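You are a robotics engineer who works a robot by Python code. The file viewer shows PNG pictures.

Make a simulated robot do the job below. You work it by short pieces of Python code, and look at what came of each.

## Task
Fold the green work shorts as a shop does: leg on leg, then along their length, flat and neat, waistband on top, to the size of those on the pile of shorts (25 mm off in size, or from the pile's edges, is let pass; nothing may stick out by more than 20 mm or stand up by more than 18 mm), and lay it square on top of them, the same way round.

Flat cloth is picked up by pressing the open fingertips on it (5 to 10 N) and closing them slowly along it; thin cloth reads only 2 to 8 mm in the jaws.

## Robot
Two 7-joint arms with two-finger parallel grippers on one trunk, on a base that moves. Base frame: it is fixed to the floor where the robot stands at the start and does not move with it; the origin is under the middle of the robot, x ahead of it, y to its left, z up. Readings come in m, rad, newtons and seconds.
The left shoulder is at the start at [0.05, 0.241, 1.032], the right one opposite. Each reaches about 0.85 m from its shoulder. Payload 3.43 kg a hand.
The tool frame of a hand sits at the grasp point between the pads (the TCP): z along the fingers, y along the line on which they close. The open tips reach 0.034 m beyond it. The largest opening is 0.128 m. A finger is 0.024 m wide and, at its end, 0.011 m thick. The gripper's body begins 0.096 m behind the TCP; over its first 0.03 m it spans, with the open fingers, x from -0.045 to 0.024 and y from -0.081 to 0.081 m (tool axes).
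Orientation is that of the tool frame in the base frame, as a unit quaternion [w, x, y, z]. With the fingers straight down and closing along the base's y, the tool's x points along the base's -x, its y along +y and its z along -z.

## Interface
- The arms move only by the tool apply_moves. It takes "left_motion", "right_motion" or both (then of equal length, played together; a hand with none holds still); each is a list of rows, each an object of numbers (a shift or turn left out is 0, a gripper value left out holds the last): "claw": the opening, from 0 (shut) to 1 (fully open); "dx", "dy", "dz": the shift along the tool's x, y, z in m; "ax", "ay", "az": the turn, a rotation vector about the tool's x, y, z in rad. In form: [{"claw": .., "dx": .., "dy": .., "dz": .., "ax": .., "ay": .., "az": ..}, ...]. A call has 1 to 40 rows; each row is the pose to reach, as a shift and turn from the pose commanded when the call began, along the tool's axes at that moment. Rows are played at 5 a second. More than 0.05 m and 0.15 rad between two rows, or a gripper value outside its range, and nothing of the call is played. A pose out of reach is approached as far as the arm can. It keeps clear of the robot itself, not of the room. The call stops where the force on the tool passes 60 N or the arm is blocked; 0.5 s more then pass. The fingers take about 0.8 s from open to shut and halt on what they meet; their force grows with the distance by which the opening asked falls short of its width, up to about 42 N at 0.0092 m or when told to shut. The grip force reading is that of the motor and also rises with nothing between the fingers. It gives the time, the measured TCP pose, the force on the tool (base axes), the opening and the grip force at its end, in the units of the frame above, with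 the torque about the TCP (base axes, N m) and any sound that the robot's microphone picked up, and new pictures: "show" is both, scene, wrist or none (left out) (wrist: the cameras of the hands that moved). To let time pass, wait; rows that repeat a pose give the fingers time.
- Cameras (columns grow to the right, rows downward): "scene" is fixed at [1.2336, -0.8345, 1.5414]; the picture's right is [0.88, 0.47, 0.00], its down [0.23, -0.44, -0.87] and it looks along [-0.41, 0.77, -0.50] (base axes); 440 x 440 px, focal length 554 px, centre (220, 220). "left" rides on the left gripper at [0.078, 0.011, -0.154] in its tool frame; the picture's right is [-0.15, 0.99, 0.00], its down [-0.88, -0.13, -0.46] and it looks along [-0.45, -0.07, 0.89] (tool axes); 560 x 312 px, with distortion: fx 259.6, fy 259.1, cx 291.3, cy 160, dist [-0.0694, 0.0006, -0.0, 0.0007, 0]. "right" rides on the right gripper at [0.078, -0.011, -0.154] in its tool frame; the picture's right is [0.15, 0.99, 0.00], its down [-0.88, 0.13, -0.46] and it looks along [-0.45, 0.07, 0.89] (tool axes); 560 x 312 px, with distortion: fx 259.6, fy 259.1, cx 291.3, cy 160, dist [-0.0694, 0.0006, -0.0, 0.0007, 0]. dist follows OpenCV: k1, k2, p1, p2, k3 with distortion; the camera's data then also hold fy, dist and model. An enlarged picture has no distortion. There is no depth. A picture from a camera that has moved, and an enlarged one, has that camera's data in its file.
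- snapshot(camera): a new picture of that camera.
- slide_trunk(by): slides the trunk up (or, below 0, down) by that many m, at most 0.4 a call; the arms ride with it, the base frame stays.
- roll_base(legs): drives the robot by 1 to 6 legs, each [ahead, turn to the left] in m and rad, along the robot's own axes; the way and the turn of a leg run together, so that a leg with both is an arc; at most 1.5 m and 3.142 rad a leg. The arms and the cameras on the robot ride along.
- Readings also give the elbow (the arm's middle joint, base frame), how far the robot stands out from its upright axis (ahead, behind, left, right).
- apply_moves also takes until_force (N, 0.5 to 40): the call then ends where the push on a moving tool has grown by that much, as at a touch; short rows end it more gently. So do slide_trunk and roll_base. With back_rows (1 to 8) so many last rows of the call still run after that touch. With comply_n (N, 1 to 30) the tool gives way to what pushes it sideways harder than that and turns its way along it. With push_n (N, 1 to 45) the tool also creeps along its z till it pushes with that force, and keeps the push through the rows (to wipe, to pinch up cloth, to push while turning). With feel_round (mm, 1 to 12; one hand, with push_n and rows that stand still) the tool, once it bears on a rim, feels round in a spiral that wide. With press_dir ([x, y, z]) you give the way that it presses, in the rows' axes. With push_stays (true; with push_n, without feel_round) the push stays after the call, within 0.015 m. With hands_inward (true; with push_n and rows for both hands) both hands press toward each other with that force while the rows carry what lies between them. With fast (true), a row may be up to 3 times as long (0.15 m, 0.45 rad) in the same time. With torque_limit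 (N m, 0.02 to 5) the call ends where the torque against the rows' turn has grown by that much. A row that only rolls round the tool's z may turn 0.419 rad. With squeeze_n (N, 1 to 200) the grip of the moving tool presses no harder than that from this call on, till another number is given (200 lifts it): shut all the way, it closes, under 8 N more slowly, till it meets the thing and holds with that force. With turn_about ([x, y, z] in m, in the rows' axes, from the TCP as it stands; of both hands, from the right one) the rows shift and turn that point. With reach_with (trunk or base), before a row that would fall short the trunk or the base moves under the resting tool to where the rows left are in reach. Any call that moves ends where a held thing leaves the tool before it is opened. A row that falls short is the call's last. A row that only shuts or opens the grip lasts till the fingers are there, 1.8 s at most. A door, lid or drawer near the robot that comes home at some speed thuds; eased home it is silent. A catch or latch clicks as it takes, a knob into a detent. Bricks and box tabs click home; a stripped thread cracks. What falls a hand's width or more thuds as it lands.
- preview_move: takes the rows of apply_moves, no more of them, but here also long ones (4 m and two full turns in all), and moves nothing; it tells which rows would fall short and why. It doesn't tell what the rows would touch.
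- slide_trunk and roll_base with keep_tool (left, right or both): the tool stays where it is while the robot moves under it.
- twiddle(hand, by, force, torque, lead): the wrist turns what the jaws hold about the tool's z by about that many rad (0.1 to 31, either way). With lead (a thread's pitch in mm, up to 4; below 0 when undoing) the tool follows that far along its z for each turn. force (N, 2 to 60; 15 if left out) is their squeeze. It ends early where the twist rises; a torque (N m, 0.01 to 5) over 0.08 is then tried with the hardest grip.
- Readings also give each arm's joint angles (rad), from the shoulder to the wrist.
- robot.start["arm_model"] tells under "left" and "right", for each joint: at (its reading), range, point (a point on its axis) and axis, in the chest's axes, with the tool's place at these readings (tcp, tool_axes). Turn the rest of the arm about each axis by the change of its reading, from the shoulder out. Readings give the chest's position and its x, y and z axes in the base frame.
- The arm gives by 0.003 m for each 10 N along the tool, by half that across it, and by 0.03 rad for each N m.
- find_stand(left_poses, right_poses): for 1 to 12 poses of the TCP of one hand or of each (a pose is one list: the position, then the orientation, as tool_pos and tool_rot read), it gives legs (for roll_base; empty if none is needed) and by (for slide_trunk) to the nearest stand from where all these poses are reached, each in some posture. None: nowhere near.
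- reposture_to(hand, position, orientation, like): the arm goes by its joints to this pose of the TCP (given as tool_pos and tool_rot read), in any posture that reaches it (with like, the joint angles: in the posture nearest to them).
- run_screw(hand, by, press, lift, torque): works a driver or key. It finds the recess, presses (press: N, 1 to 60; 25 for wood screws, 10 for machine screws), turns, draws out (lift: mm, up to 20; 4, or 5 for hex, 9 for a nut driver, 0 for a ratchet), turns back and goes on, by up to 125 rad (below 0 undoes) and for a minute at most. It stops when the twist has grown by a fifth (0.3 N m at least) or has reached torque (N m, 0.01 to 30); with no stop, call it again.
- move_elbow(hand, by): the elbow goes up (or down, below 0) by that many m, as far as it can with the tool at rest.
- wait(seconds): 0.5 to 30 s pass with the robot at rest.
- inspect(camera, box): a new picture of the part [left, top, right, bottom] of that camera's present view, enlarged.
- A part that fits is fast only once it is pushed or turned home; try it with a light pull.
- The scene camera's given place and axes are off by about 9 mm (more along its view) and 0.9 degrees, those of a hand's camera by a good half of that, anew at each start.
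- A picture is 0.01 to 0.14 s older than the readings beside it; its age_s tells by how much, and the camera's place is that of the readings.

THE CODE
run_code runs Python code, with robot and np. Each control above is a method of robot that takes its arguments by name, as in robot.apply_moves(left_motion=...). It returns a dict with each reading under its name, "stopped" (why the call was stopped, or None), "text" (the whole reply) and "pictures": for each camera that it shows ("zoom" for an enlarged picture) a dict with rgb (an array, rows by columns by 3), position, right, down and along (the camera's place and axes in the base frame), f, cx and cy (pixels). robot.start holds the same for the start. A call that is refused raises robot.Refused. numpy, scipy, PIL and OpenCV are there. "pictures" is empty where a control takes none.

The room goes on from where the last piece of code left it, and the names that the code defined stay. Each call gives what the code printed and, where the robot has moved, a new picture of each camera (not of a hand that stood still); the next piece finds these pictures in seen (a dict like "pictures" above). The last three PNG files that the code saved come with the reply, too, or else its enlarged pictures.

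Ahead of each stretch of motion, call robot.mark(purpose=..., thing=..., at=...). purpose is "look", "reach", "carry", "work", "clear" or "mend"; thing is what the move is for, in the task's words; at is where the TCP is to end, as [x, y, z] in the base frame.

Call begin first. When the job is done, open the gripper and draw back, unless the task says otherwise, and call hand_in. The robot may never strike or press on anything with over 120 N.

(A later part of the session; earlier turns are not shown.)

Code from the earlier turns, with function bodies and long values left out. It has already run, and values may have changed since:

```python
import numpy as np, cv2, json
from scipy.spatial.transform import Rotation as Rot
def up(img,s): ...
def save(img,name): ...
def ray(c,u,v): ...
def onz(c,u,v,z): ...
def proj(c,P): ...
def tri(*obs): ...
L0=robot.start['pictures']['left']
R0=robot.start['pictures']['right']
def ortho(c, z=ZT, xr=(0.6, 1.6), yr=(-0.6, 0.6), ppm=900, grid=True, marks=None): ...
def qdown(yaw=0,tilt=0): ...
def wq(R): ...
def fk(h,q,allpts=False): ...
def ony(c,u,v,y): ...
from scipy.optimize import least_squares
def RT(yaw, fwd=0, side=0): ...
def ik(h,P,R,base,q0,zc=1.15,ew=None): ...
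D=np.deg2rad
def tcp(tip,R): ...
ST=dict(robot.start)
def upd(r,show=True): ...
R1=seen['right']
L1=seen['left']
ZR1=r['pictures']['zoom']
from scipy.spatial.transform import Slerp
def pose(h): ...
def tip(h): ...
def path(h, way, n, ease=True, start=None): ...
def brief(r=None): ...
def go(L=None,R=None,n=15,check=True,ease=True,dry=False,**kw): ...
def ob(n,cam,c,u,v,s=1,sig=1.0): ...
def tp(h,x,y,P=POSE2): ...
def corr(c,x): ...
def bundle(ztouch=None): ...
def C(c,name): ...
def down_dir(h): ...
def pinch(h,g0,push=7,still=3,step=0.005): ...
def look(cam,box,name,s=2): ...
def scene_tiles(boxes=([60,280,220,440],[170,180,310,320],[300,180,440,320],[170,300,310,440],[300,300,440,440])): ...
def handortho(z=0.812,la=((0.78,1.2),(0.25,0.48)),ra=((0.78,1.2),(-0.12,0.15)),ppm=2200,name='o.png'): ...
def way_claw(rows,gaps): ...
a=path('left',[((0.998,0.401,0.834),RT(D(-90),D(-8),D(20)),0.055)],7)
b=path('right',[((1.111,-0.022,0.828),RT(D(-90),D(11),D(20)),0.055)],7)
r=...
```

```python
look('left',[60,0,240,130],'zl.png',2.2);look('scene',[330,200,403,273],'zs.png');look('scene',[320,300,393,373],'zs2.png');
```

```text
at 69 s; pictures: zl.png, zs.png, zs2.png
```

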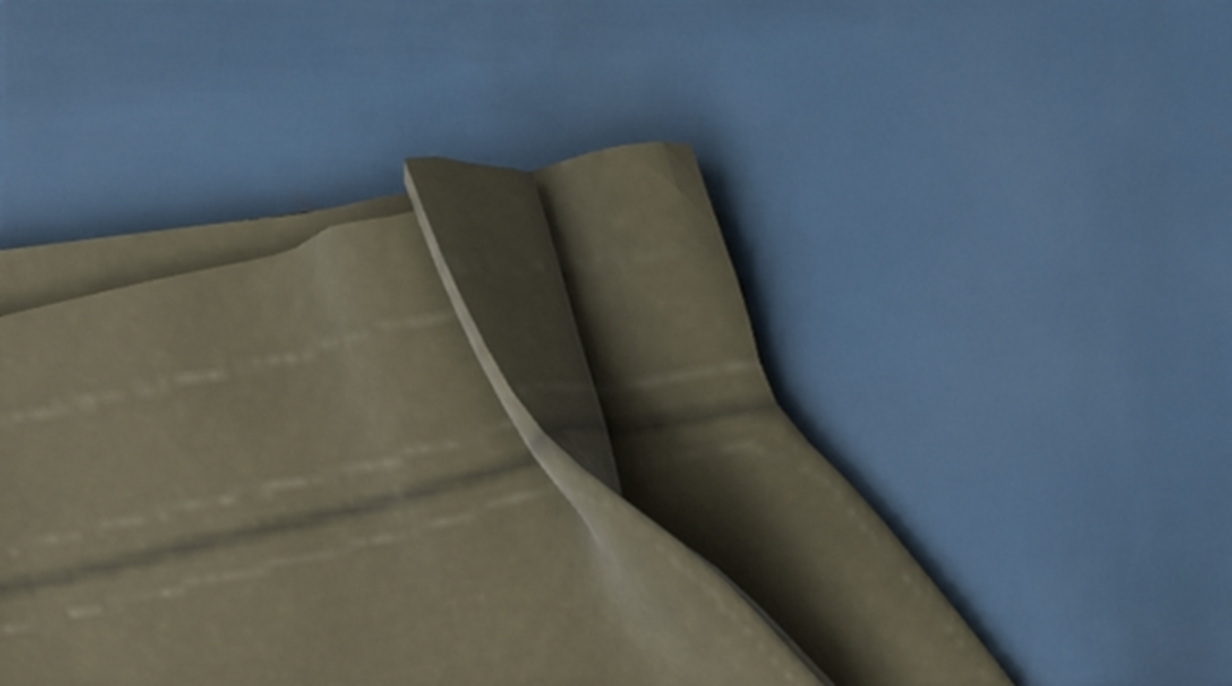

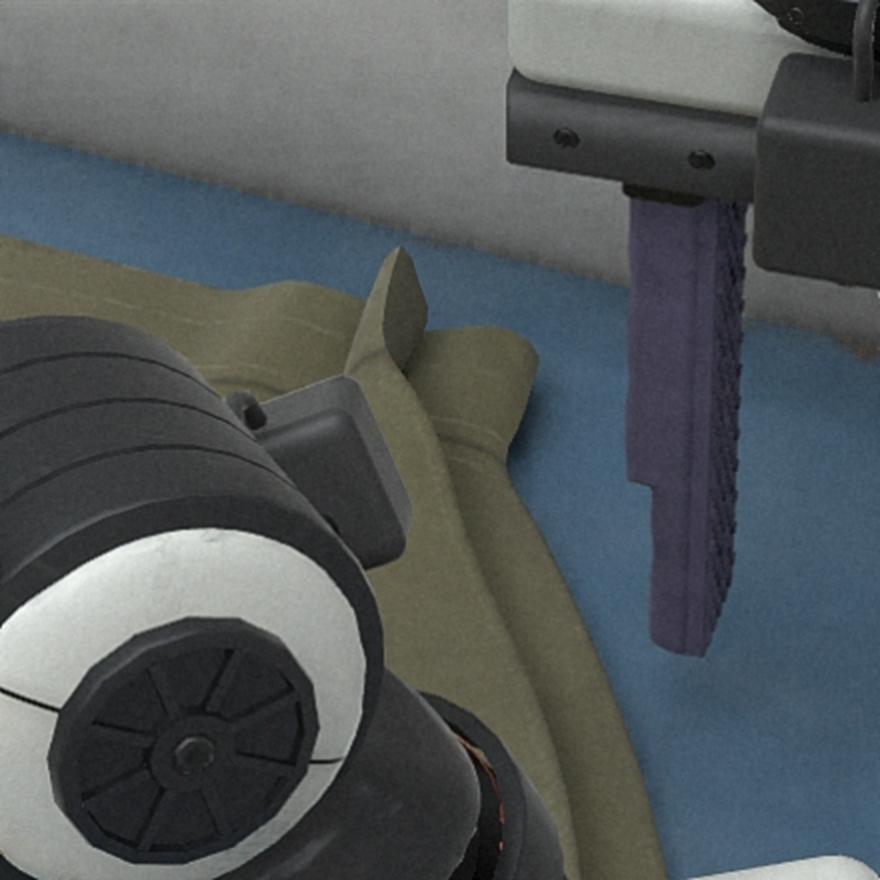

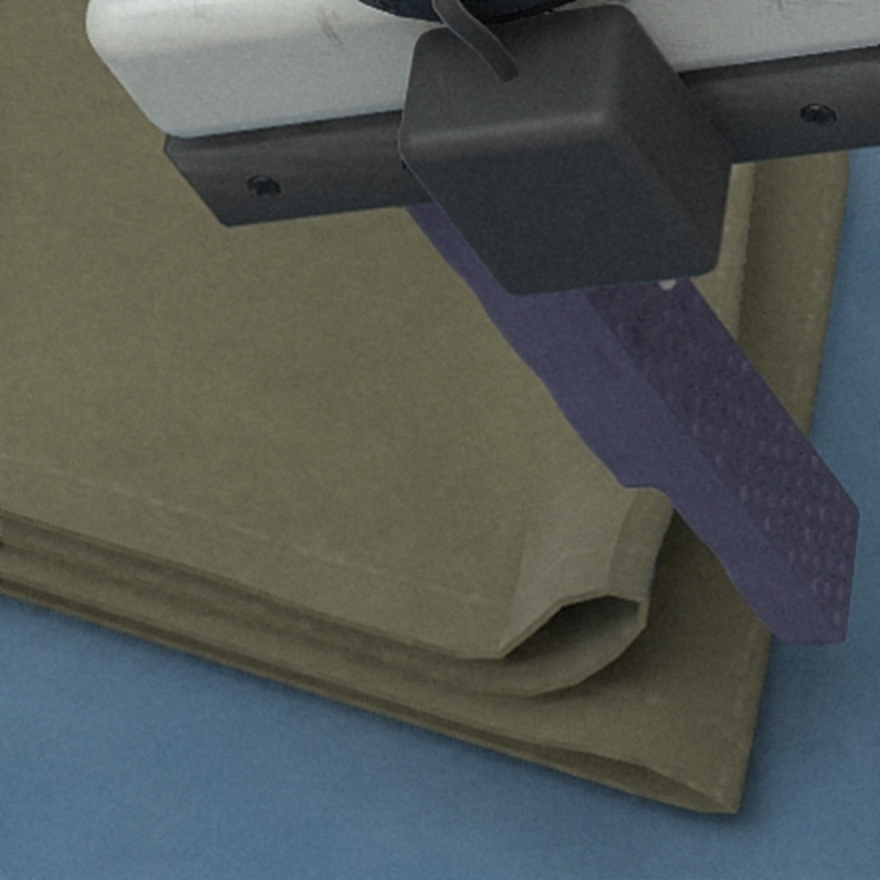

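```python
zl=C(robot.inspect(camera='left',box=[60,0,240,130])['pictures']['zoom'],'left');zs=C(robot.inspect(camera='scene',box=[330,200,403,273])['pictures']['zoom'],'scene')
print('top corner',tri((zl,406/2.2,160/2.2),(zs,400/2,246/2)))
print('crease',tri((zl,535/2.2,173/2.2),(zs,428/2,315/2)))
print('bottom corner',tri((zl,692/2.2,145/2.2),(zs,539/2,358/2)))
print('bump',tri((zl,330/2.2,227/2.2),(zs,290/2,282/2)))
zs2=C(robot.inspect(camera='scene',box=[320,300,393,373])['pictures']['zoom'],'scene')
for uv in [(640,600),(600,594),(495,656)]: print(uv,ony(zs2,uv[0]/2,uv[1]/2,-0.046))
# cabinet
r1=C(R1,'right');r0=C(R0,'right');l1=C(L1,'left');zr1=C(ZR1,'right')
save(up(R1['rgb'],2.5),'r1.png');save(up(L1['rgb'],2.5),'l1.png')
o,d=ray(zr1,40/2,370/2)
for x in (0.96,0.98,1.0,1.02): print(o+d*(x-o[0])/d[0])
print(onz(C(L0,'left'),385/2.5,385/2.5,0))
```

```text
top corner (array([0.99599424, 0.41560558, 0.82840037]), [0.00011808424979137166, 0.00011808424979163753])
crease (array([1.00408373, 0.41799203, 0.81190453]), [0.0008060956851352847, 0.0008060956851354176])
bottom corner (array([1.02748953, 0.42049055, 0.8068455 ]), [0.00036241759635475033, 0.00036241759635504116])
bump (array([0.97444435, 0.41288489, 0.81554361]), [0.0003110455894954686, 0.00031104558949533625])
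(640, 600) [ 1.13568859 -0.046       0.83188488]
(600, 594) [ 1.12985962 -0.046       0.83055982]
(495, 656) [ 1.11634008 -0.046       0.81215296]
[ 0.96       -0.49871652  0.8764491 ]
[ 0.98       -0.51804912  0.84347898]
[ 1.         -0.53738171  0.81050885]
[ 1.02       -0.55671431  0.77753872]
[ 0.98163793 -0.49809852  0.        ]
at 69 s; pictures: r1.png, l1.png
```

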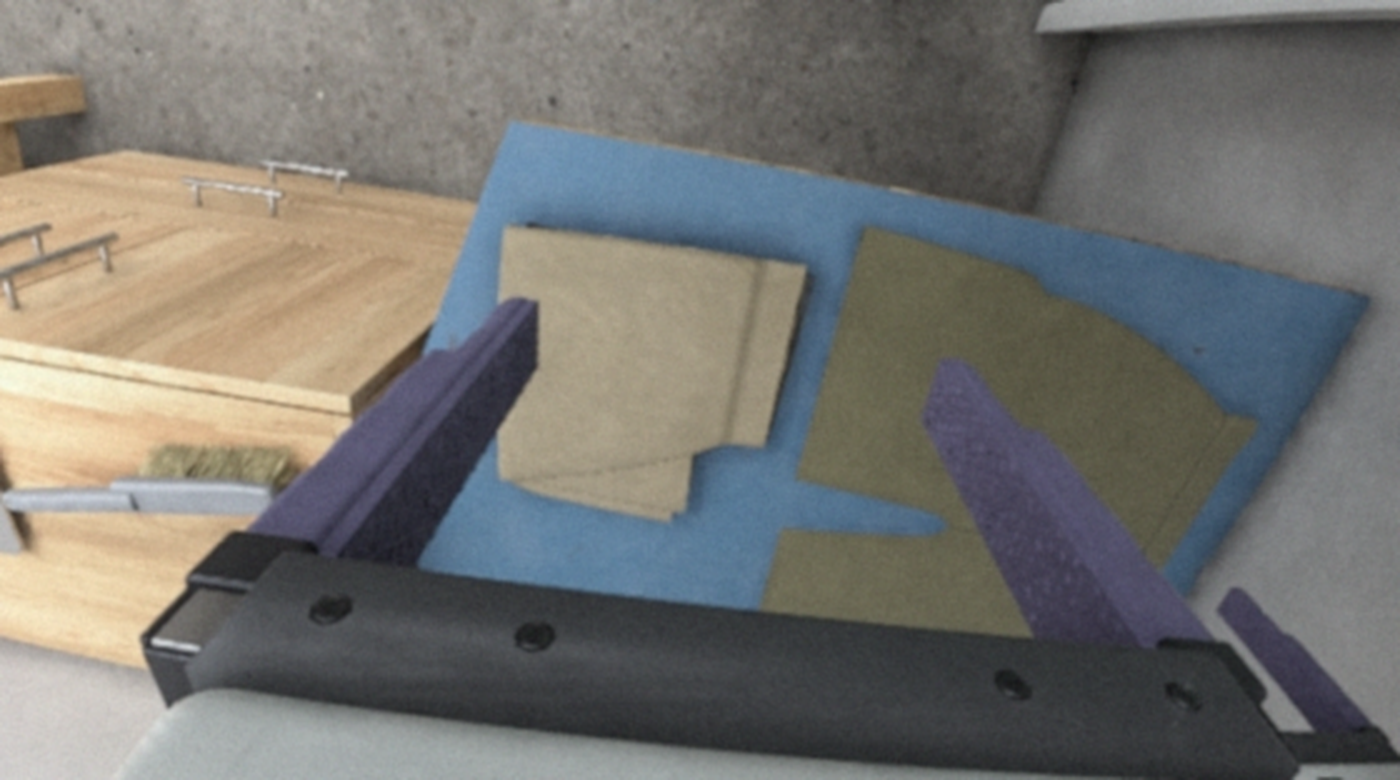

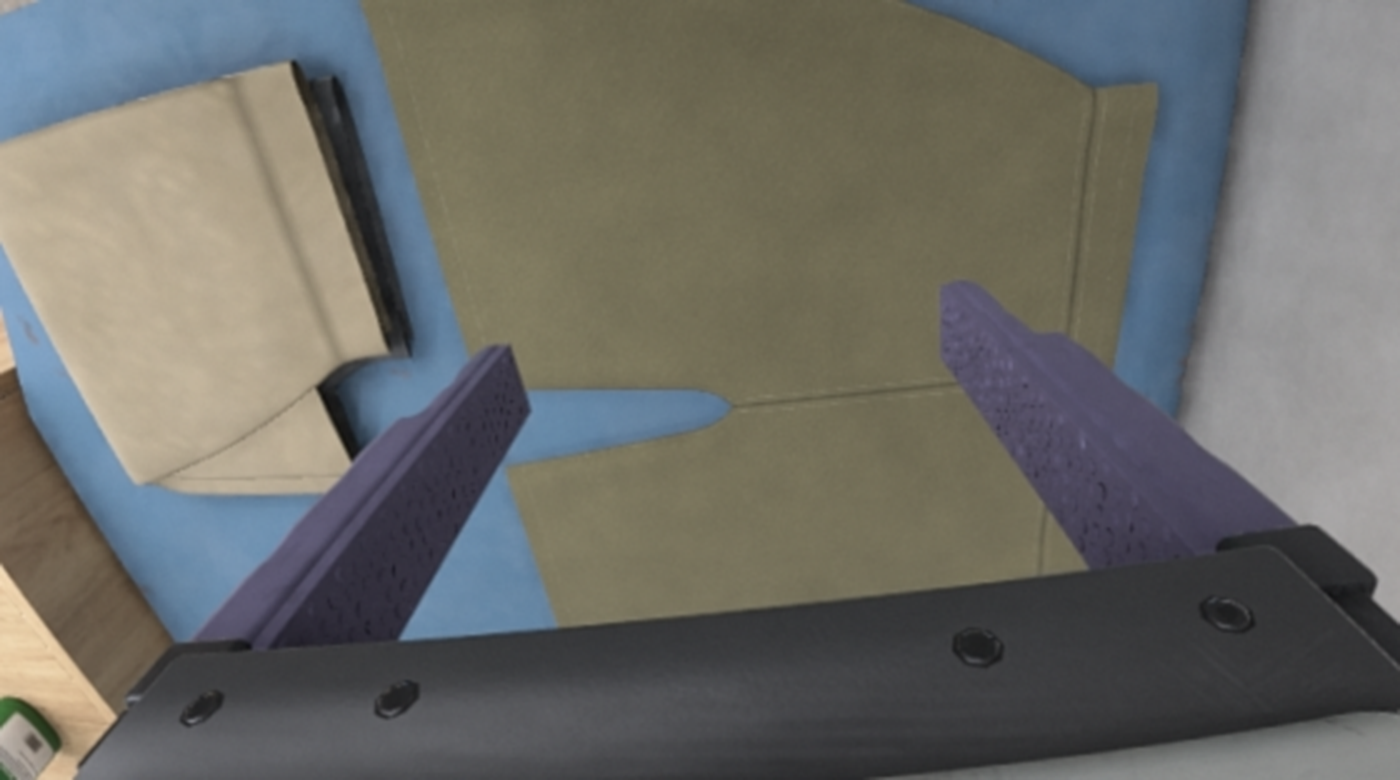

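```python
robot.mark(purpose='work',thing='green work shorts: press the two raised corners flat',at=[1.014,0.40,0.842])
RL=RT(D(-90),0,D(4))
r=go(L=[((1.07,0.35,0.856),RT(D(-90),D(2),D(10)),0.035),((0.995,0.395,0.858),RT(D(-90),0,D(5)),0.015),((0.972,0.403,0.828),RL,0.0),((0.990,0.403,0.817),RL,0.0),((1.013,0.403,0.813),RL,0.0)],
     R=[((1.175,-0.02,0.858),RT(D(-90),D(26),D(20)),0.04),((1.14,-0.025,0.858),RT(D(-90),D(20),D(18)),0.015),((1.118,-0.028,0.842),RT(D(-90),D(18),D(16)),0.0),((1.124,-0.028,0.829),RT(D(-90),D(18),D(16)),0.0),((1.137,-0.028,0.818),RT(D(-90),D(19),D(16)),0.0)],n=20)
if r is not None:
    for h in('left','right'):
        r=robot.apply_moves(**{h+'_motion':[{}]*6},push_n=7,press_dir=down_dir(h));upd(r,False);brief(r)
    look('scene',[310,200,410,300],'zs.png');look('scene',[320,300,393,373],'zs2.png');look('left',[200,70,400,200],'zl.png');
```

```text
stopped: None | t 73.3 | ["left joints allow a turn about the tool's z of: [1.396, -4.538]", "right joints allow a turn about the tool's z of: [4.014, -2.094]", 'stops so far: 1']
left tip [1.0145 0.4034 0.8139] F [-4.5, -6.3, 1.3] gap 0.0 32.9 elbow [0.719, 0.385, 1.164] q [1.688, 0.935, -2.037, 1.096, 1.693, -1.265, -1.426]
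right tip [ 1.1364 -0.0284  0.8186] F [1.5, 0.4, -0.9] gap 0.0 32.6 elbow [0.83, -0.283, 1.156] q [1.628, -0.119, -2.18, 0.728, -1.045, 0.791, -0.887]
chest [0.4729, -0.0972, 1.1497] [0.4718, -0.0948, 0.009]
stopped: None | t 74.7 | ["left joints allow a turn about the tool's z of: [1.396, -4.538]", 'stops so far: 1']
left tip [1.0149 0.4035 0.8082] F [-1.5, -4.7, 4.6] gap 0.0 32.5 elbow [0.723, 0.382, 1.161] q [1.669, 0.92, -2.033, 1.07, 1.698, -1.267, -1.443]
right tip [ 1.137  -0.0285  0.8184] F [1.0, 0.6, -2.2] gap 0.0 32.7 elbow [0.83, -0.283, 1.155] q [1.627, -0.119, -2.18, 0.723, -1.045, 0.792, -0.888]
chest [0.4729, -0.0974, 1.1498] [0.4718, -0.0949, 0.008]
stopped: None | t 76.3 | ["right joints allow a turn about the tool's z of: [4.014, -2.094]", 'stops so far: 1']
left tip [1.0144 0.4033 0.8081] F [-1.1, -4.5, 3.9] gap 0.0 32.6 elbow [0.724, 0.381, 1.16] q [1.667, 0.918, -2.032, 1.065, 1.7, -1.267, -1.449]
right tip [ 1.1372 -0.0286  0.8094] F [0.2, 0.9, 7.3] gap 0.0 32.5 elbow [0.83, -0.281, 1.149] q [1.606, -0.124, -2.183, 0.709, -1.052, 0.778, -0.894]
chest [0.4723, -0.0974, 1.1498] [0.4718, -0.0949, 0.008]
at 76 s; pictures: scene, right, left, zs.png, zs2.png, zl.png
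```

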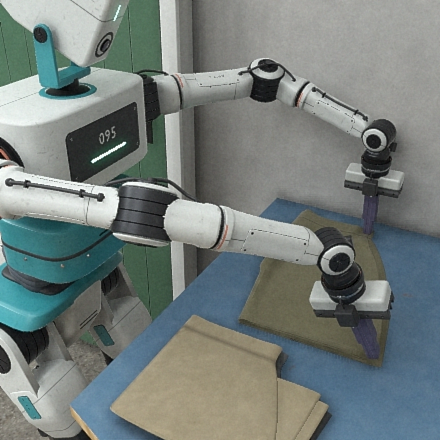

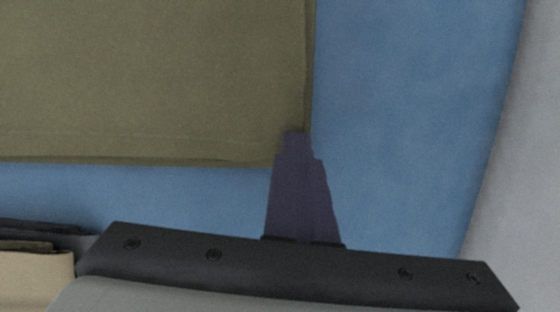

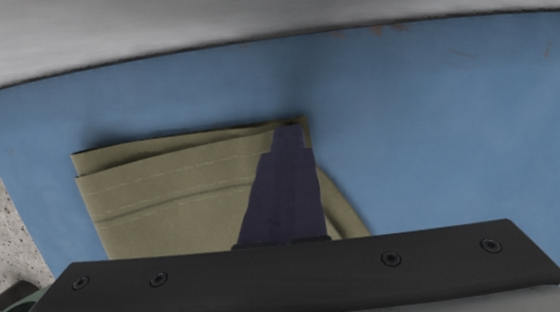

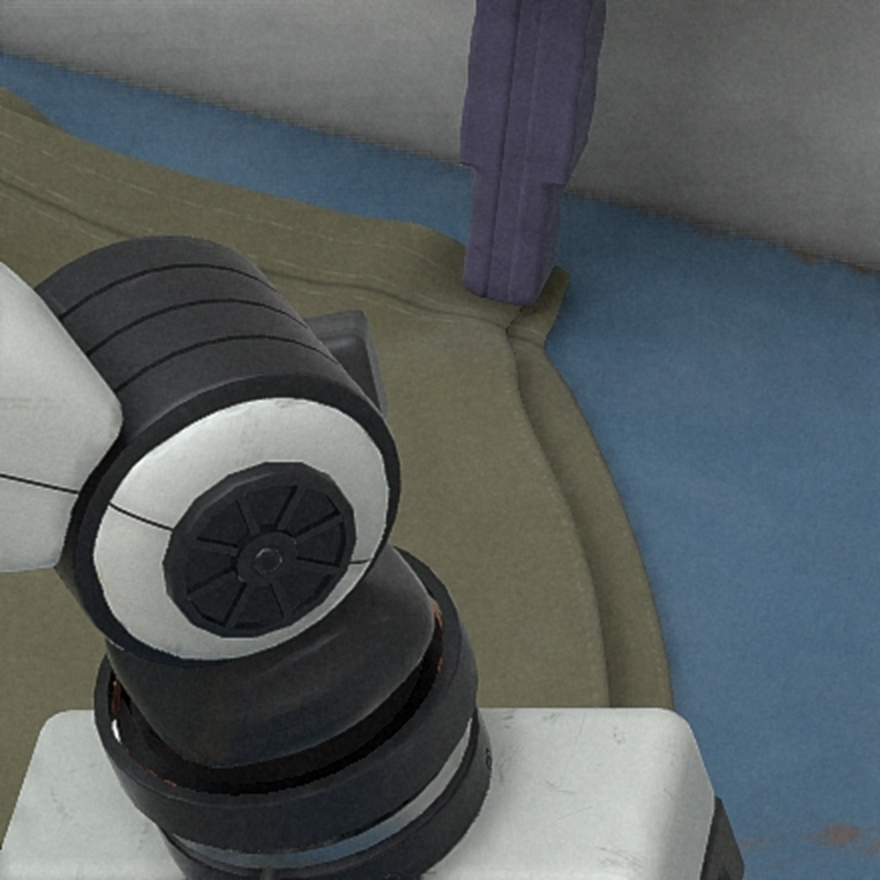

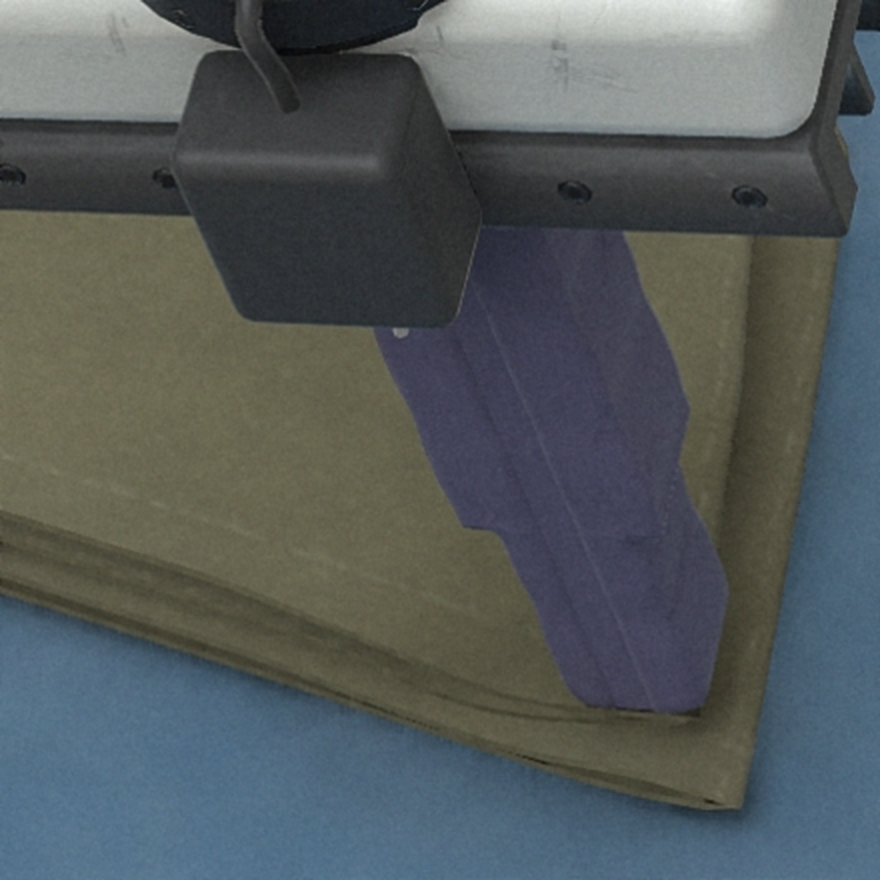

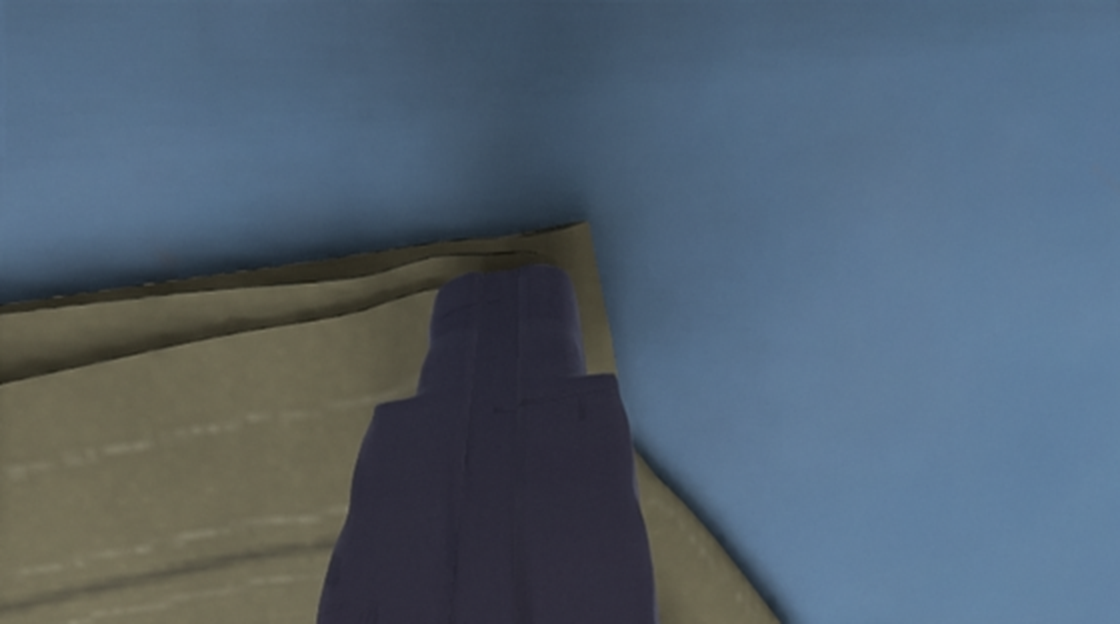

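```python
def segd(a,b,c,d):
    t=np.linspace(0,1,25)[:,None];A=a+(b-a)*t;B=c+(d-c)*t
    return np.linalg.norm(A[:,None]-B[None],axis=-1).min()
def armpts(h,q,base,zc):
    p,r,pts,_=fk(h,q,True);Rb=Rot.from_euler('z',base[2]).as_matrix();c=np.array([base[0],base[1],zc])
    return [Rb@x+c for x in (pts[1],pts[3],pts[5],p)]
def both(base,Lt,LR,Rt,RR,ql,qr,zc=1.15,tag=''):
    ql,el,_=ik('left',tcp(Lt,LR),LR,base,ql,zc);qr,er,_=ik('right',tcp(Rt,RR),RR,base,qr,zc)
    A=armpts('left',ql,base,zc);B=armpts('right',qr,base,zc)
    d=min(segd(A[i],A[i+1],B[j],B[j+1]) for i in range(3) for j in range(3))
    print(tag,np.round(base,2),'err',round(el,3),round(er,3),'clear',round(d,3),'Lel',A[1].round(2),'qL',ql.round(2),'qR',qr.round(2))
    return ql,qr
qL0=np.array(ST['left_joint angles']);qR0=np.array(ST['right_joint angles'])
for base in [(0.473,-0.096,0.0),(0.473,-0.096,0.15),(0.473,-0.096,0.3),(0.49,-0.03,0.1),(0.48,0.0,0.0)]:
    for aL,aR in [(5,10),(15,15),(15,0)]:
        qr=qR0.copy();qr[6]=0.7
        ql=qL0.copy();ql[6]=0.1
        both(base,(1.10,0.15,0.81),RT(0,D(aL)),(0.865,0.15,0.81),RT(D(180),D(aR)),ql,qr,tag=f'{aL} {aR}')
```

```text
5 10 [ 0.47 -0.1   0.  ] err 0.0 0.035 clear 0.166 Lel [0.81 0.27 1.15] qL [ 1.61  0.46 -1.95  0.97  1.77 -1.22  0.49] qR [ 1.32 -0.37 -1.57  1.2  -2.    1.48  1.57]
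15 15 [ 0.47 -0.1   0.  ] err 0.0 0.034 clear 0.181 Lel [0.79 0.31 1.16] qL [ 1.64  0.6  -1.96  1.28  1.56 -1.05  0.71] qR [ 1.28 -0.37 -1.57  1.26 -2.12  1.51  1.62]
15 0 [ 0.47 -0.1   0.  ] err 0.0 0.038 clear 0.149 Lel [0.79 0.31 1.16] qL [ 1.64  0.6  -1.96  1.28  1.56 -1.05  0.71] qR [ 1.36 -0.37 -1.57  1.08 -1.78  1.45  1.45]
5 10 [ 0.47 -0.1   0.15] err 0.0 0.004 clear 0.082 Lel [0.79 0.22 1.14] qL [ 1.55  0.13 -1.9   0.6   1.81 -1.28  0.3 ] qR [ 1.35 -0.37 -1.57  1.09 -1.96  1.54  1.62]
15 15 [ 0.47 -0.1   0.15] err 0.0 0.004 clear 0.122 Lel [0.77 0.28 1.15] qL [ 1.6   0.33 -1.94  1.04  1.63 -1.06  0.58] qR [ 1.32 -0.37 -1.57  1.16 -2.08  1.58  1.68]
15 0 [ 0.47 -0.1   0.15] err 0.0 0.006 clear 0.088 Lel [0.77 0.28 1.15] qL [ 1.6   0.33 -1.94  1.04  1.63 -1.06  0.58] qR [ 1.39 -0.37 -1.57  0.94 -1.75  1.51  1.47]
5 10 [ 0.47 -0.1   0.3 ] err 0.012 0.0 clear 0.027 Lel [0.76 0.15 1.11] qL [ 1.47 -0.23 -1.87  0.13  1.82 -1.32  0.07] qR [ 1.89 -0.37 -2.23  1.24 -1.15  1.02  1.73]
15 15 [ 0.47 -0.1   0.3 ] err 0.0 0.0 clear 0.082 Lel [0.75 0.23 1.14] qL [ 1.55  0.03 -1.91  0.71  1.71 -1.09  0.39] qR [ 1.87 -0.37 -2.18  1.3  -1.32  1.06  1.87]
15 0 [ 0.47 -0.1   0.3 ] err 0.0 0.0 clear 0.053 Lel [0.75 0.23 1.14] qL [ 1.55  0.03 -1.91  0.71  1.71 -1.09  0.39] qR [ 1.86 -0.35 -2.27  1.1  -0.89  1.05  1.47]
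5 10 [ 0.49 -0.03  0.1 ] err 0.0 0.0 clear 0.133 Lel [0.82 0.29 1.15] qL [ 1.59  0.19 -1.92  0.88  1.77 -1.24  0.57] qR [ 1.88 -0.37 -2.11  1.4  -1.31  1.04  1.76]
15 15 [ 0.49 -0.03  0.1 ] err 0.0 0.0 clear 0.155 Lel [0.8  0.33 1.16] qL [ 1.62  0.33 -1.94  1.21  1.55 -1.07  0.82] qR [ 1.86 -0.37 -2.07  1.46 -1.48  1.09  1.89]
15 0 [ 0.49 -0.03  0.1 ] err 0.0 0.0 clear 0.107 Lel [0.8  0.33 1.16] qL [ 1.62  0.33 -1.94  1.21  1.55 -1.07  0.82] qR [ 1.88 -0.37 -2.17  1.25 -1.    1.03  1.47]
5 10 [0.48 0.   0.  ] err 0.0 0.0 clear 0.153 Lel [0.83 0.31 1.15] qL [ 1.61  0.28 -1.94  0.97  1.75 -1.23  0.66] qR [ 1.86 -0.37 -2.09  1.41 -1.34  1.05  1.69]
15 15 [0.48 0.   0.  ] err 0.0 0.0 clear 0.169 Lel [0.82 0.35 1.16] qL [ 1.63  0.41 -1.95  1.27  1.52 -1.08  0.91] qR [ 1.85 -0.37 -2.06  1.47 -1.5   1.08  1.82]
15 0 [0.48 0.   0.  ] err 0.0 0.0 clear 0.117 Lel [0.82 0.35 1.16] qL [ 1.63  0.41 -1.95  1.27  1.52 -1.08  0.91] qR [ 1.83 -0.37 -2.12  1.24 -1.07  1.08  1.41]
at 76 s; pictures: none, as the robot has not moved
```

```python
def P7(t,R): return [float(a) for a in tcp(t,R)]+wq(R)
def RS(yaw,fwd,side):
    # lean about the closing axis first (fwd), then about the fold line (side)
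    return Rot.from_euler('x',side)*Rot.from_euler('y',-fwd)*Rot.from_euler('z',yaw)*Rot.from_quat([0,1,0,0])
for aL,aR in [(15,20),(20,25),(20,30)]:
  for hd in (0.18,0.25):
    qr=qR0.copy();qr[6]=0.7;ql=qL0.copy();ql[6]=0.1
    both((0.473,-0.096,hd),(1.09,0.15,0.81),RS(0,D(aL),0),(0.875,0.15,0.81),RS(D(180),D(aR),0),ql,qr,tag=f'{aL} {aR}')
aL,aR=D(18),D(25)
ql,qr=both((0.473,-0.096,0.22),(1.09,0.15,0.81),RS(0,aL,0),(0.875,0.15,0.81),RS(D(180),aR,0),ql,qr,tag='pick')
for hd,y,z,sd in [(0.22,0.1,0.95,0),(0.22,0.02,1.08,0),(-0.15,0.02,1.08,0),(-0.15,-0.11,1.08,28),(-0.8,-0.11,1.08,28),(-0.8,-0.2,1.0,28),(-0.8,-0.345,0.84,28)]:
    ql,qr=both((0.473,-0.096,hd),(1.06,y,z),RS(0,aL,D(sd)),(0.845,y,z),RS(D(180),aR,D(sd)),ql,qr,tag=f'{y} {z}')
print(robot.find_stand(left_poses=[P7((1.09,0.15,0.81),RS(0,aL,0))],right_poses=[P7((0.875,0.15,0.81),RS(D(180),aR,0))])['text'])
print(robot.find_stand(left_poses=[P7((1.06,-0.345,0.84),RS(0,aL,D(28))),P7((1.06,-0.11,1.08),RS(0,aL,D(28)))],right_poses=[P7((0.845,-0.345,0.84),RS(D(180),aR,D(28))),P7((0.845,-0.11,1.08),RS(D(180),aR,D(28)))])['text'])
ZB=look('scene',[0,180,260,440],'rob.png')
```

```text
15 20 [ 0.47 -0.1   0.18] err 0.0 0.0 clear 0.124 Lel [0.76 0.28 1.15] qL [ 1.6   0.31 -1.93  1.06  1.63 -1.06  0.59] qR [ 1.43 -0.37 -1.72  1.18 -2.    1.5   1.79]
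15 20 [ 0.47 -0.1   0.25] err 0.0 0.0 clear 0.11 Lel [0.75 0.26 1.15] qL [ 1.58  0.18 -1.92  0.92  1.66 -1.07  0.51] qR [ 1.72 -0.37 -2.03  1.26 -1.61  1.23  1.92]
20 25 [ 0.47 -0.1   0.18] err 0.0 0.0 clear 0.141 Lel [0.75 0.3  1.15] qL [ 1.6   0.38 -1.93  1.2   1.49 -0.98  0.72] qR [ 1.29 -0.37 -1.62  1.23 -2.26  1.63  1.79]
20 25 [ 0.47 -0.1   0.25] err 0.0 0.0 clear 0.129 Lel [0.74 0.28 1.15] qL [ 1.59  0.26 -1.93  1.09  1.54 -0.98  0.64] qR [ 1.66 -0.37 -1.98  1.3  -1.79  1.33  2.  ]
20 30 [ 0.47 -0.1   0.18] err 0.0 0.002 clear 0.16 Lel [0.75 0.3  1.15] qL [ 1.6   0.38 -1.93  1.2   1.49 -0.98  0.72] qR [ 1.18 -0.37 -1.58  1.28 -2.47  1.71  1.78]
20 30 [ 0.47 -0.1   0.25] err 0.0 0.0 clear 0.146 Lel [0.74 0.28 1.15] qL [ 1.59  0.26 -1.93  1.09  1.54 -0.98  0.64] qR [ 1.57 -0.37 -1.93  1.33 -1.97  1.45  2.05]
pick [ 0.47 -0.1   0.22] err 0.0 0.0 clear 0.134 Lel [0.75 0.28 1.15] qL [ 1.6   0.28 -1.93  1.08  1.57 -1.01  0.63] qR [ 1.56 -0.37 -1.88  1.27 -1.91  1.42  1.95]
0.1 0.95 [ 0.47 -0.1   0.22] err 0.0 0.0 clear 0.151 Lel [0.74 0.28 1.23] qL [ 1.86  0.29 -1.84  1.28  1.67 -1.24  0.76] qR [ 1.82 -0.2  -1.62  1.61 -1.73  1.65  2.02]
0.02 1.08 [ 0.47 -0.1   0.22] err 0.0 0.0 clear 0.141 Lel [0.74 0.2  1.28] qL [ 2.03  0.04 -1.72  0.99  1.81 -1.48  0.72] qR [ 2.01  0.05 -1.38  1.79 -1.5   1.85  1.95]
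0.02 1.08 [ 0.47 -0.1  -0.15] err 0.0 0.0 clear 0.185 Lel [0.81 0.26 1.29] qL [ 2.14  0.61 -1.81  1.51  1.76 -1.53  1.  ] qR [ 2.04 -0.28 -1.35  1.52 -1.56  1.72  1.67]
-0.11 1.08 [ 0.47 -0.1  -0.15] err 0.0 0.0 clear 0.164 Lel [0.81 0.02 1.28] qL [ 2.05 -0.18 -1.93  0.8   1.68 -1.84  0.89] qR [ 1.7   0.48 -1.13  2.22 -1.65  1.46  1.74]
-0.11 1.08 [ 0.47 -0.1  -0.8 ] err 0.0 0.0 clear 0.203 Lel [0.95 0.07 1.31] qL [ 2.4   0.81 -2.2   1.72  1.74 -1.98  1.38] qR [ 1.69 -0.15 -1.19  1.72 -1.6   1.3   1.23]
-0.2 1.0 [ 0.47 -0.1  -0.8 ] err 0.0 0.0 clear 0.209 Lel [ 0.95 -0.03  1.29] qL [ 2.14  0.56 -2.18  1.52  1.74 -1.81  1.47] qR [ 1.5   0.11 -1.29  1.84 -1.65  1.21  1.03]
-0.345 0.84 [ 0.47 -0.1  -0.8 ] err 0.0 0.0 clear 0.209 Lel [ 0.89 -0.19  1.15] qL [ 1.62  0.04 -2.19  0.68  1.69 -1.64  1.31] qR [ 1.2   0.41 -1.4   1.68 -1.66  1.03  0.48]
legs: [[0.0, -1.571], [-0.075, 0.0], [0.0, 1.571]]
by: -0.1
legs: [[0.0, -1.047]]
by: -0.1
at 76 s; pictures: scene, rob.png
```

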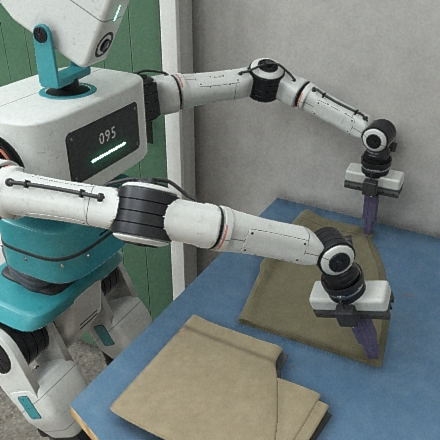

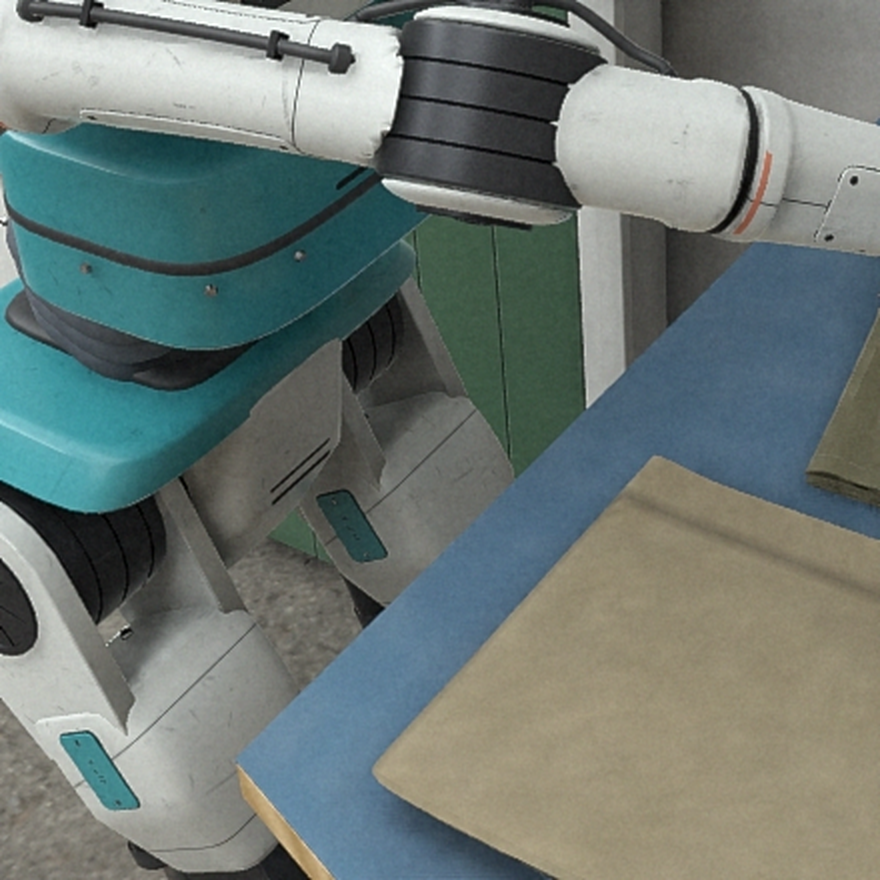

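```python
zb=C(ZB,'scene')
def sym(a,b):
    f=lambda x:np.r_[proj(zb,[x[0],-0.097-x[2],x[1]])[0]-np.array(a)/2,proj(zb,[x[0],-0.097+x[2],x[1]])[0]-np.array(b)/2]
    s=least_squares(f,[0.6,0.8,0.2]);print('rel x',round(s.x[0]-0.473,3),'z',round(s.x[1],3),'half w',round(s.x[2],3),s.fun.round(1))
sym((135,480),(414,255))
sym((255,620),(385,490))
sym((130,735),(475,402))
print(ST['trunk travel left (down, up)'],ST['stands out'])
```

```text
rel x 0.041 z 0.794 half w 0.139 [ 0.4  0.5 -0.5 -0.6]
rel x 0.048 z 0.629 half w 0.072 [-0.5 -0.6  0.6  0.6]
rel x 0.047 z 0.63 half w 0.187 [-0.1 -0.1  0.1  0.1]
[-0.322, 0.079] [0.69, 0.28, 0.57, 0.3]
at 76 s; pictures: none, as the robot has not moved
```

```python
aL,aR=D(17),D(24)
RLp=RS(D(180),aL,0);RRp=RS(D(180),aR,0)
TURN=0.23
b=np.array(ST['chest position']);b[2]=0;Rz=Rot.from_euler('z',-TURN)
def pre(t,R): return (b+Rz.apply(np.array(t)-b),Rz*R)
tl,Rl=pre((1.09,0.15,0.90),RLp);tr,Rr=pre((0.875,0.15,0.90),RRp)
def mid(R0,R1,s): return Slerp([0,1],Rot.concatenate([R0,R1]))(s)
R0l=pose('left')[1];R0r=pose('right')[1]
Lw=[((1.02,0.395,0.85),mid(R0l,Rl,0.05),0.0),((1.05,0.32,0.90),mid(R0l,Rl,0.3),0.03),((1.10,0.16,0.91),mid(R0l,Rl,0.68),0.06),(tl,Rl,0.07)]
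Rw=[((1.13,-0.028,0.85),mid(R0r,Rr,0.05),0.0),((1.06,-0.02,0.90),mid(R0r,Rr,0.35),0.03),((0.965,0.015,0.91),mid(R0r,Rr,0.72),0.06),(tr,Rr,0.07)]
robot.mark(purpose='reach',thing='green work shorts: both ends of the lengthwise fold line',at=[1.08,0.15,0.84])
r=go(L=Lw,R=Rw,n=26)
if r is not None and r['stopped'] is None:
    r=robot.roll_base(legs=[[0,TURN]]);upd(r,False);brief(r)
    handortho(z=0.808,la=((0.78,1.2),(-0.1,0.45)),ra=((0.78,1.2),(-0.1,0.45)),ppm=1300);look('scene',[210,190,430,410],'zs.png');
```

```text
stopped: None | t 82.6 | ["left joints allow a turn about the tool's z of: [0.349, -5.76]", "right joints allow a turn about the tool's z of: [1.222, 0.0]", 'stops so far: 1']
left tip [1.1306 0.0072 0.912 ] F [0.8, 0.1, 0.1] gap 0.069 0.1 elbow [0.821, 0.221, 1.19] q [1.712, 0.305, -1.78, 1.061, 1.665, -1.215, -2.616]
right tip [0.9219 0.0518 0.8963] F [4.2, 1.0, -0.6] gap 0.069 0.0 elbow [0.812, -0.222, 1.17] q [1.642, -0.312, -1.665, 1.314, -1.873, 1.602, 1.85]
chest [0.4733, -0.096, 1.151] [0.4718, -0.0948, 0.009]
stopped: None | t 83.9 | ['stops so far: 1']
left tip [1.0893 0.1528 0.9125] F [0.4, -0.2, -1.5] gap 0.069 0.0 elbow [0.739, 0.292, 1.19] q [1.714, 0.307, -1.78, 1.066, 1.663, -1.216, -2.611]
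right tip [0.8774 0.1499 0.8964] F [2.1, 2.4, -1.5] gap 0.069 0.0 elbow [0.832, -0.141, 1.17] q [1.642, -0.314, -1.665, 1.311, -1.873, 1.602, 1.847]
chest [0.4736, -0.0968, 1.151] [0.4747, -0.0953, 0.236]
at 84 s; pictures: scene, right, left, o.png, zs.png
```

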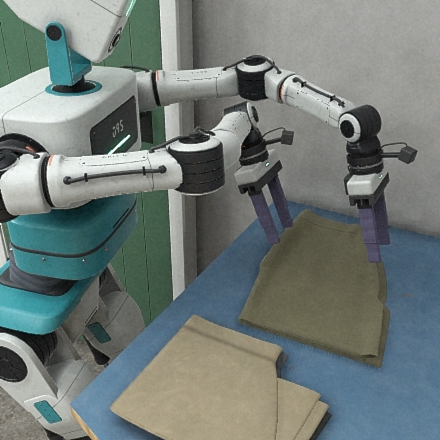

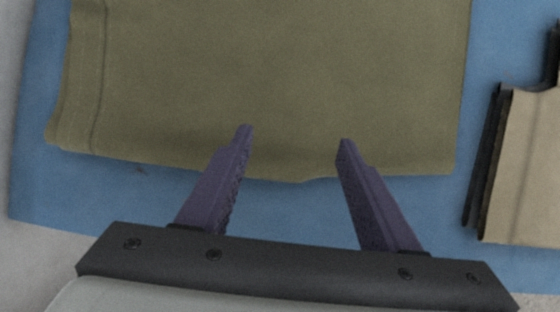

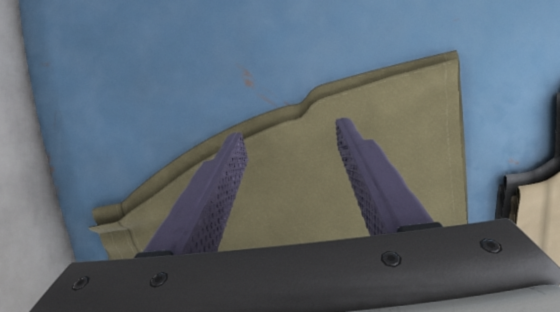

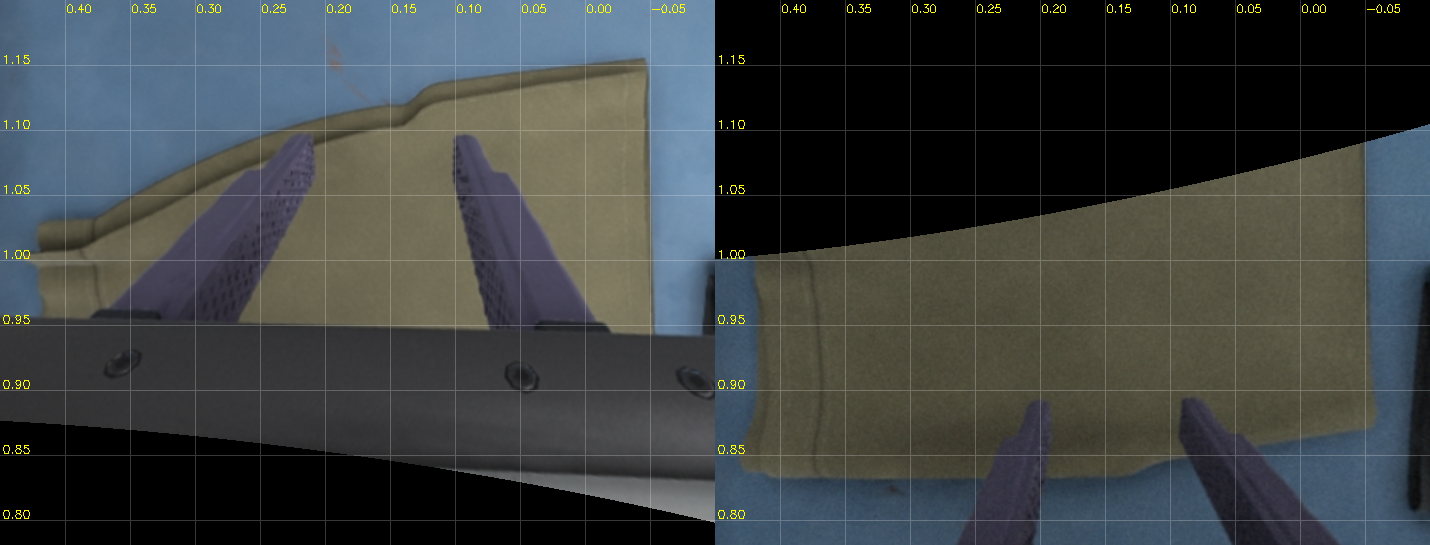

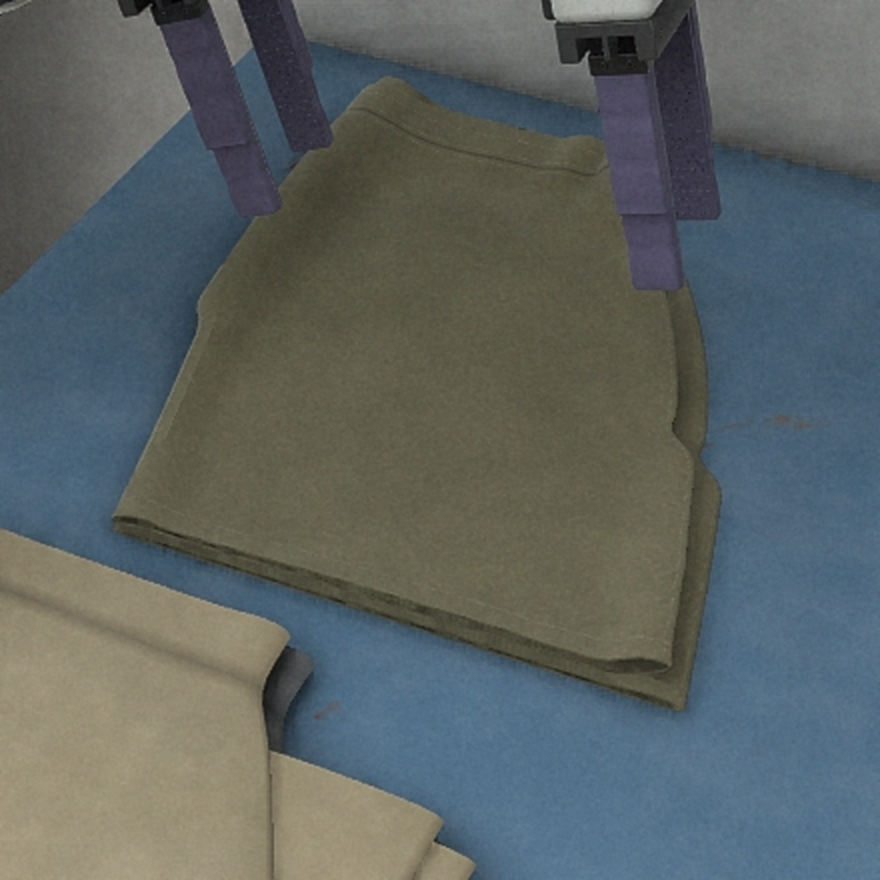

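```python
ZL3=look('left',[70,180,180,265],'zl.png',2.2);ZS3=look('scene',[290,190,380,260],'zs.png',2);ZR3=look('right',[20,0,200,180],'zr.png',2)
print(pose('left')[1].as_matrix().round(3),RLp.as_matrix().round(3),pose('right')[1].as_matrix().round(3),RRp.as_matrix().round(3),sep='\n')
```

```text
[[ 0.957 -0.003  0.289]
 [ 0.011 -0.999 -0.045]
 [ 0.289  0.046 -0.956]]
[[ 0.956 -0.     0.292]
 [-0.    -1.     0.   ]
 [ 0.292 -0.    -0.956]]
[[ 0.914  0.016  0.405]
 [ 0.02  -1.    -0.006]
 [ 0.405  0.014 -0.914]]
[[ 0.914 -0.     0.407]
 [-0.    -1.     0.   ]
 [ 0.407 -0.    -0.914]]
at 84 s; pictures: zl.png, zs.png, zr.png
```

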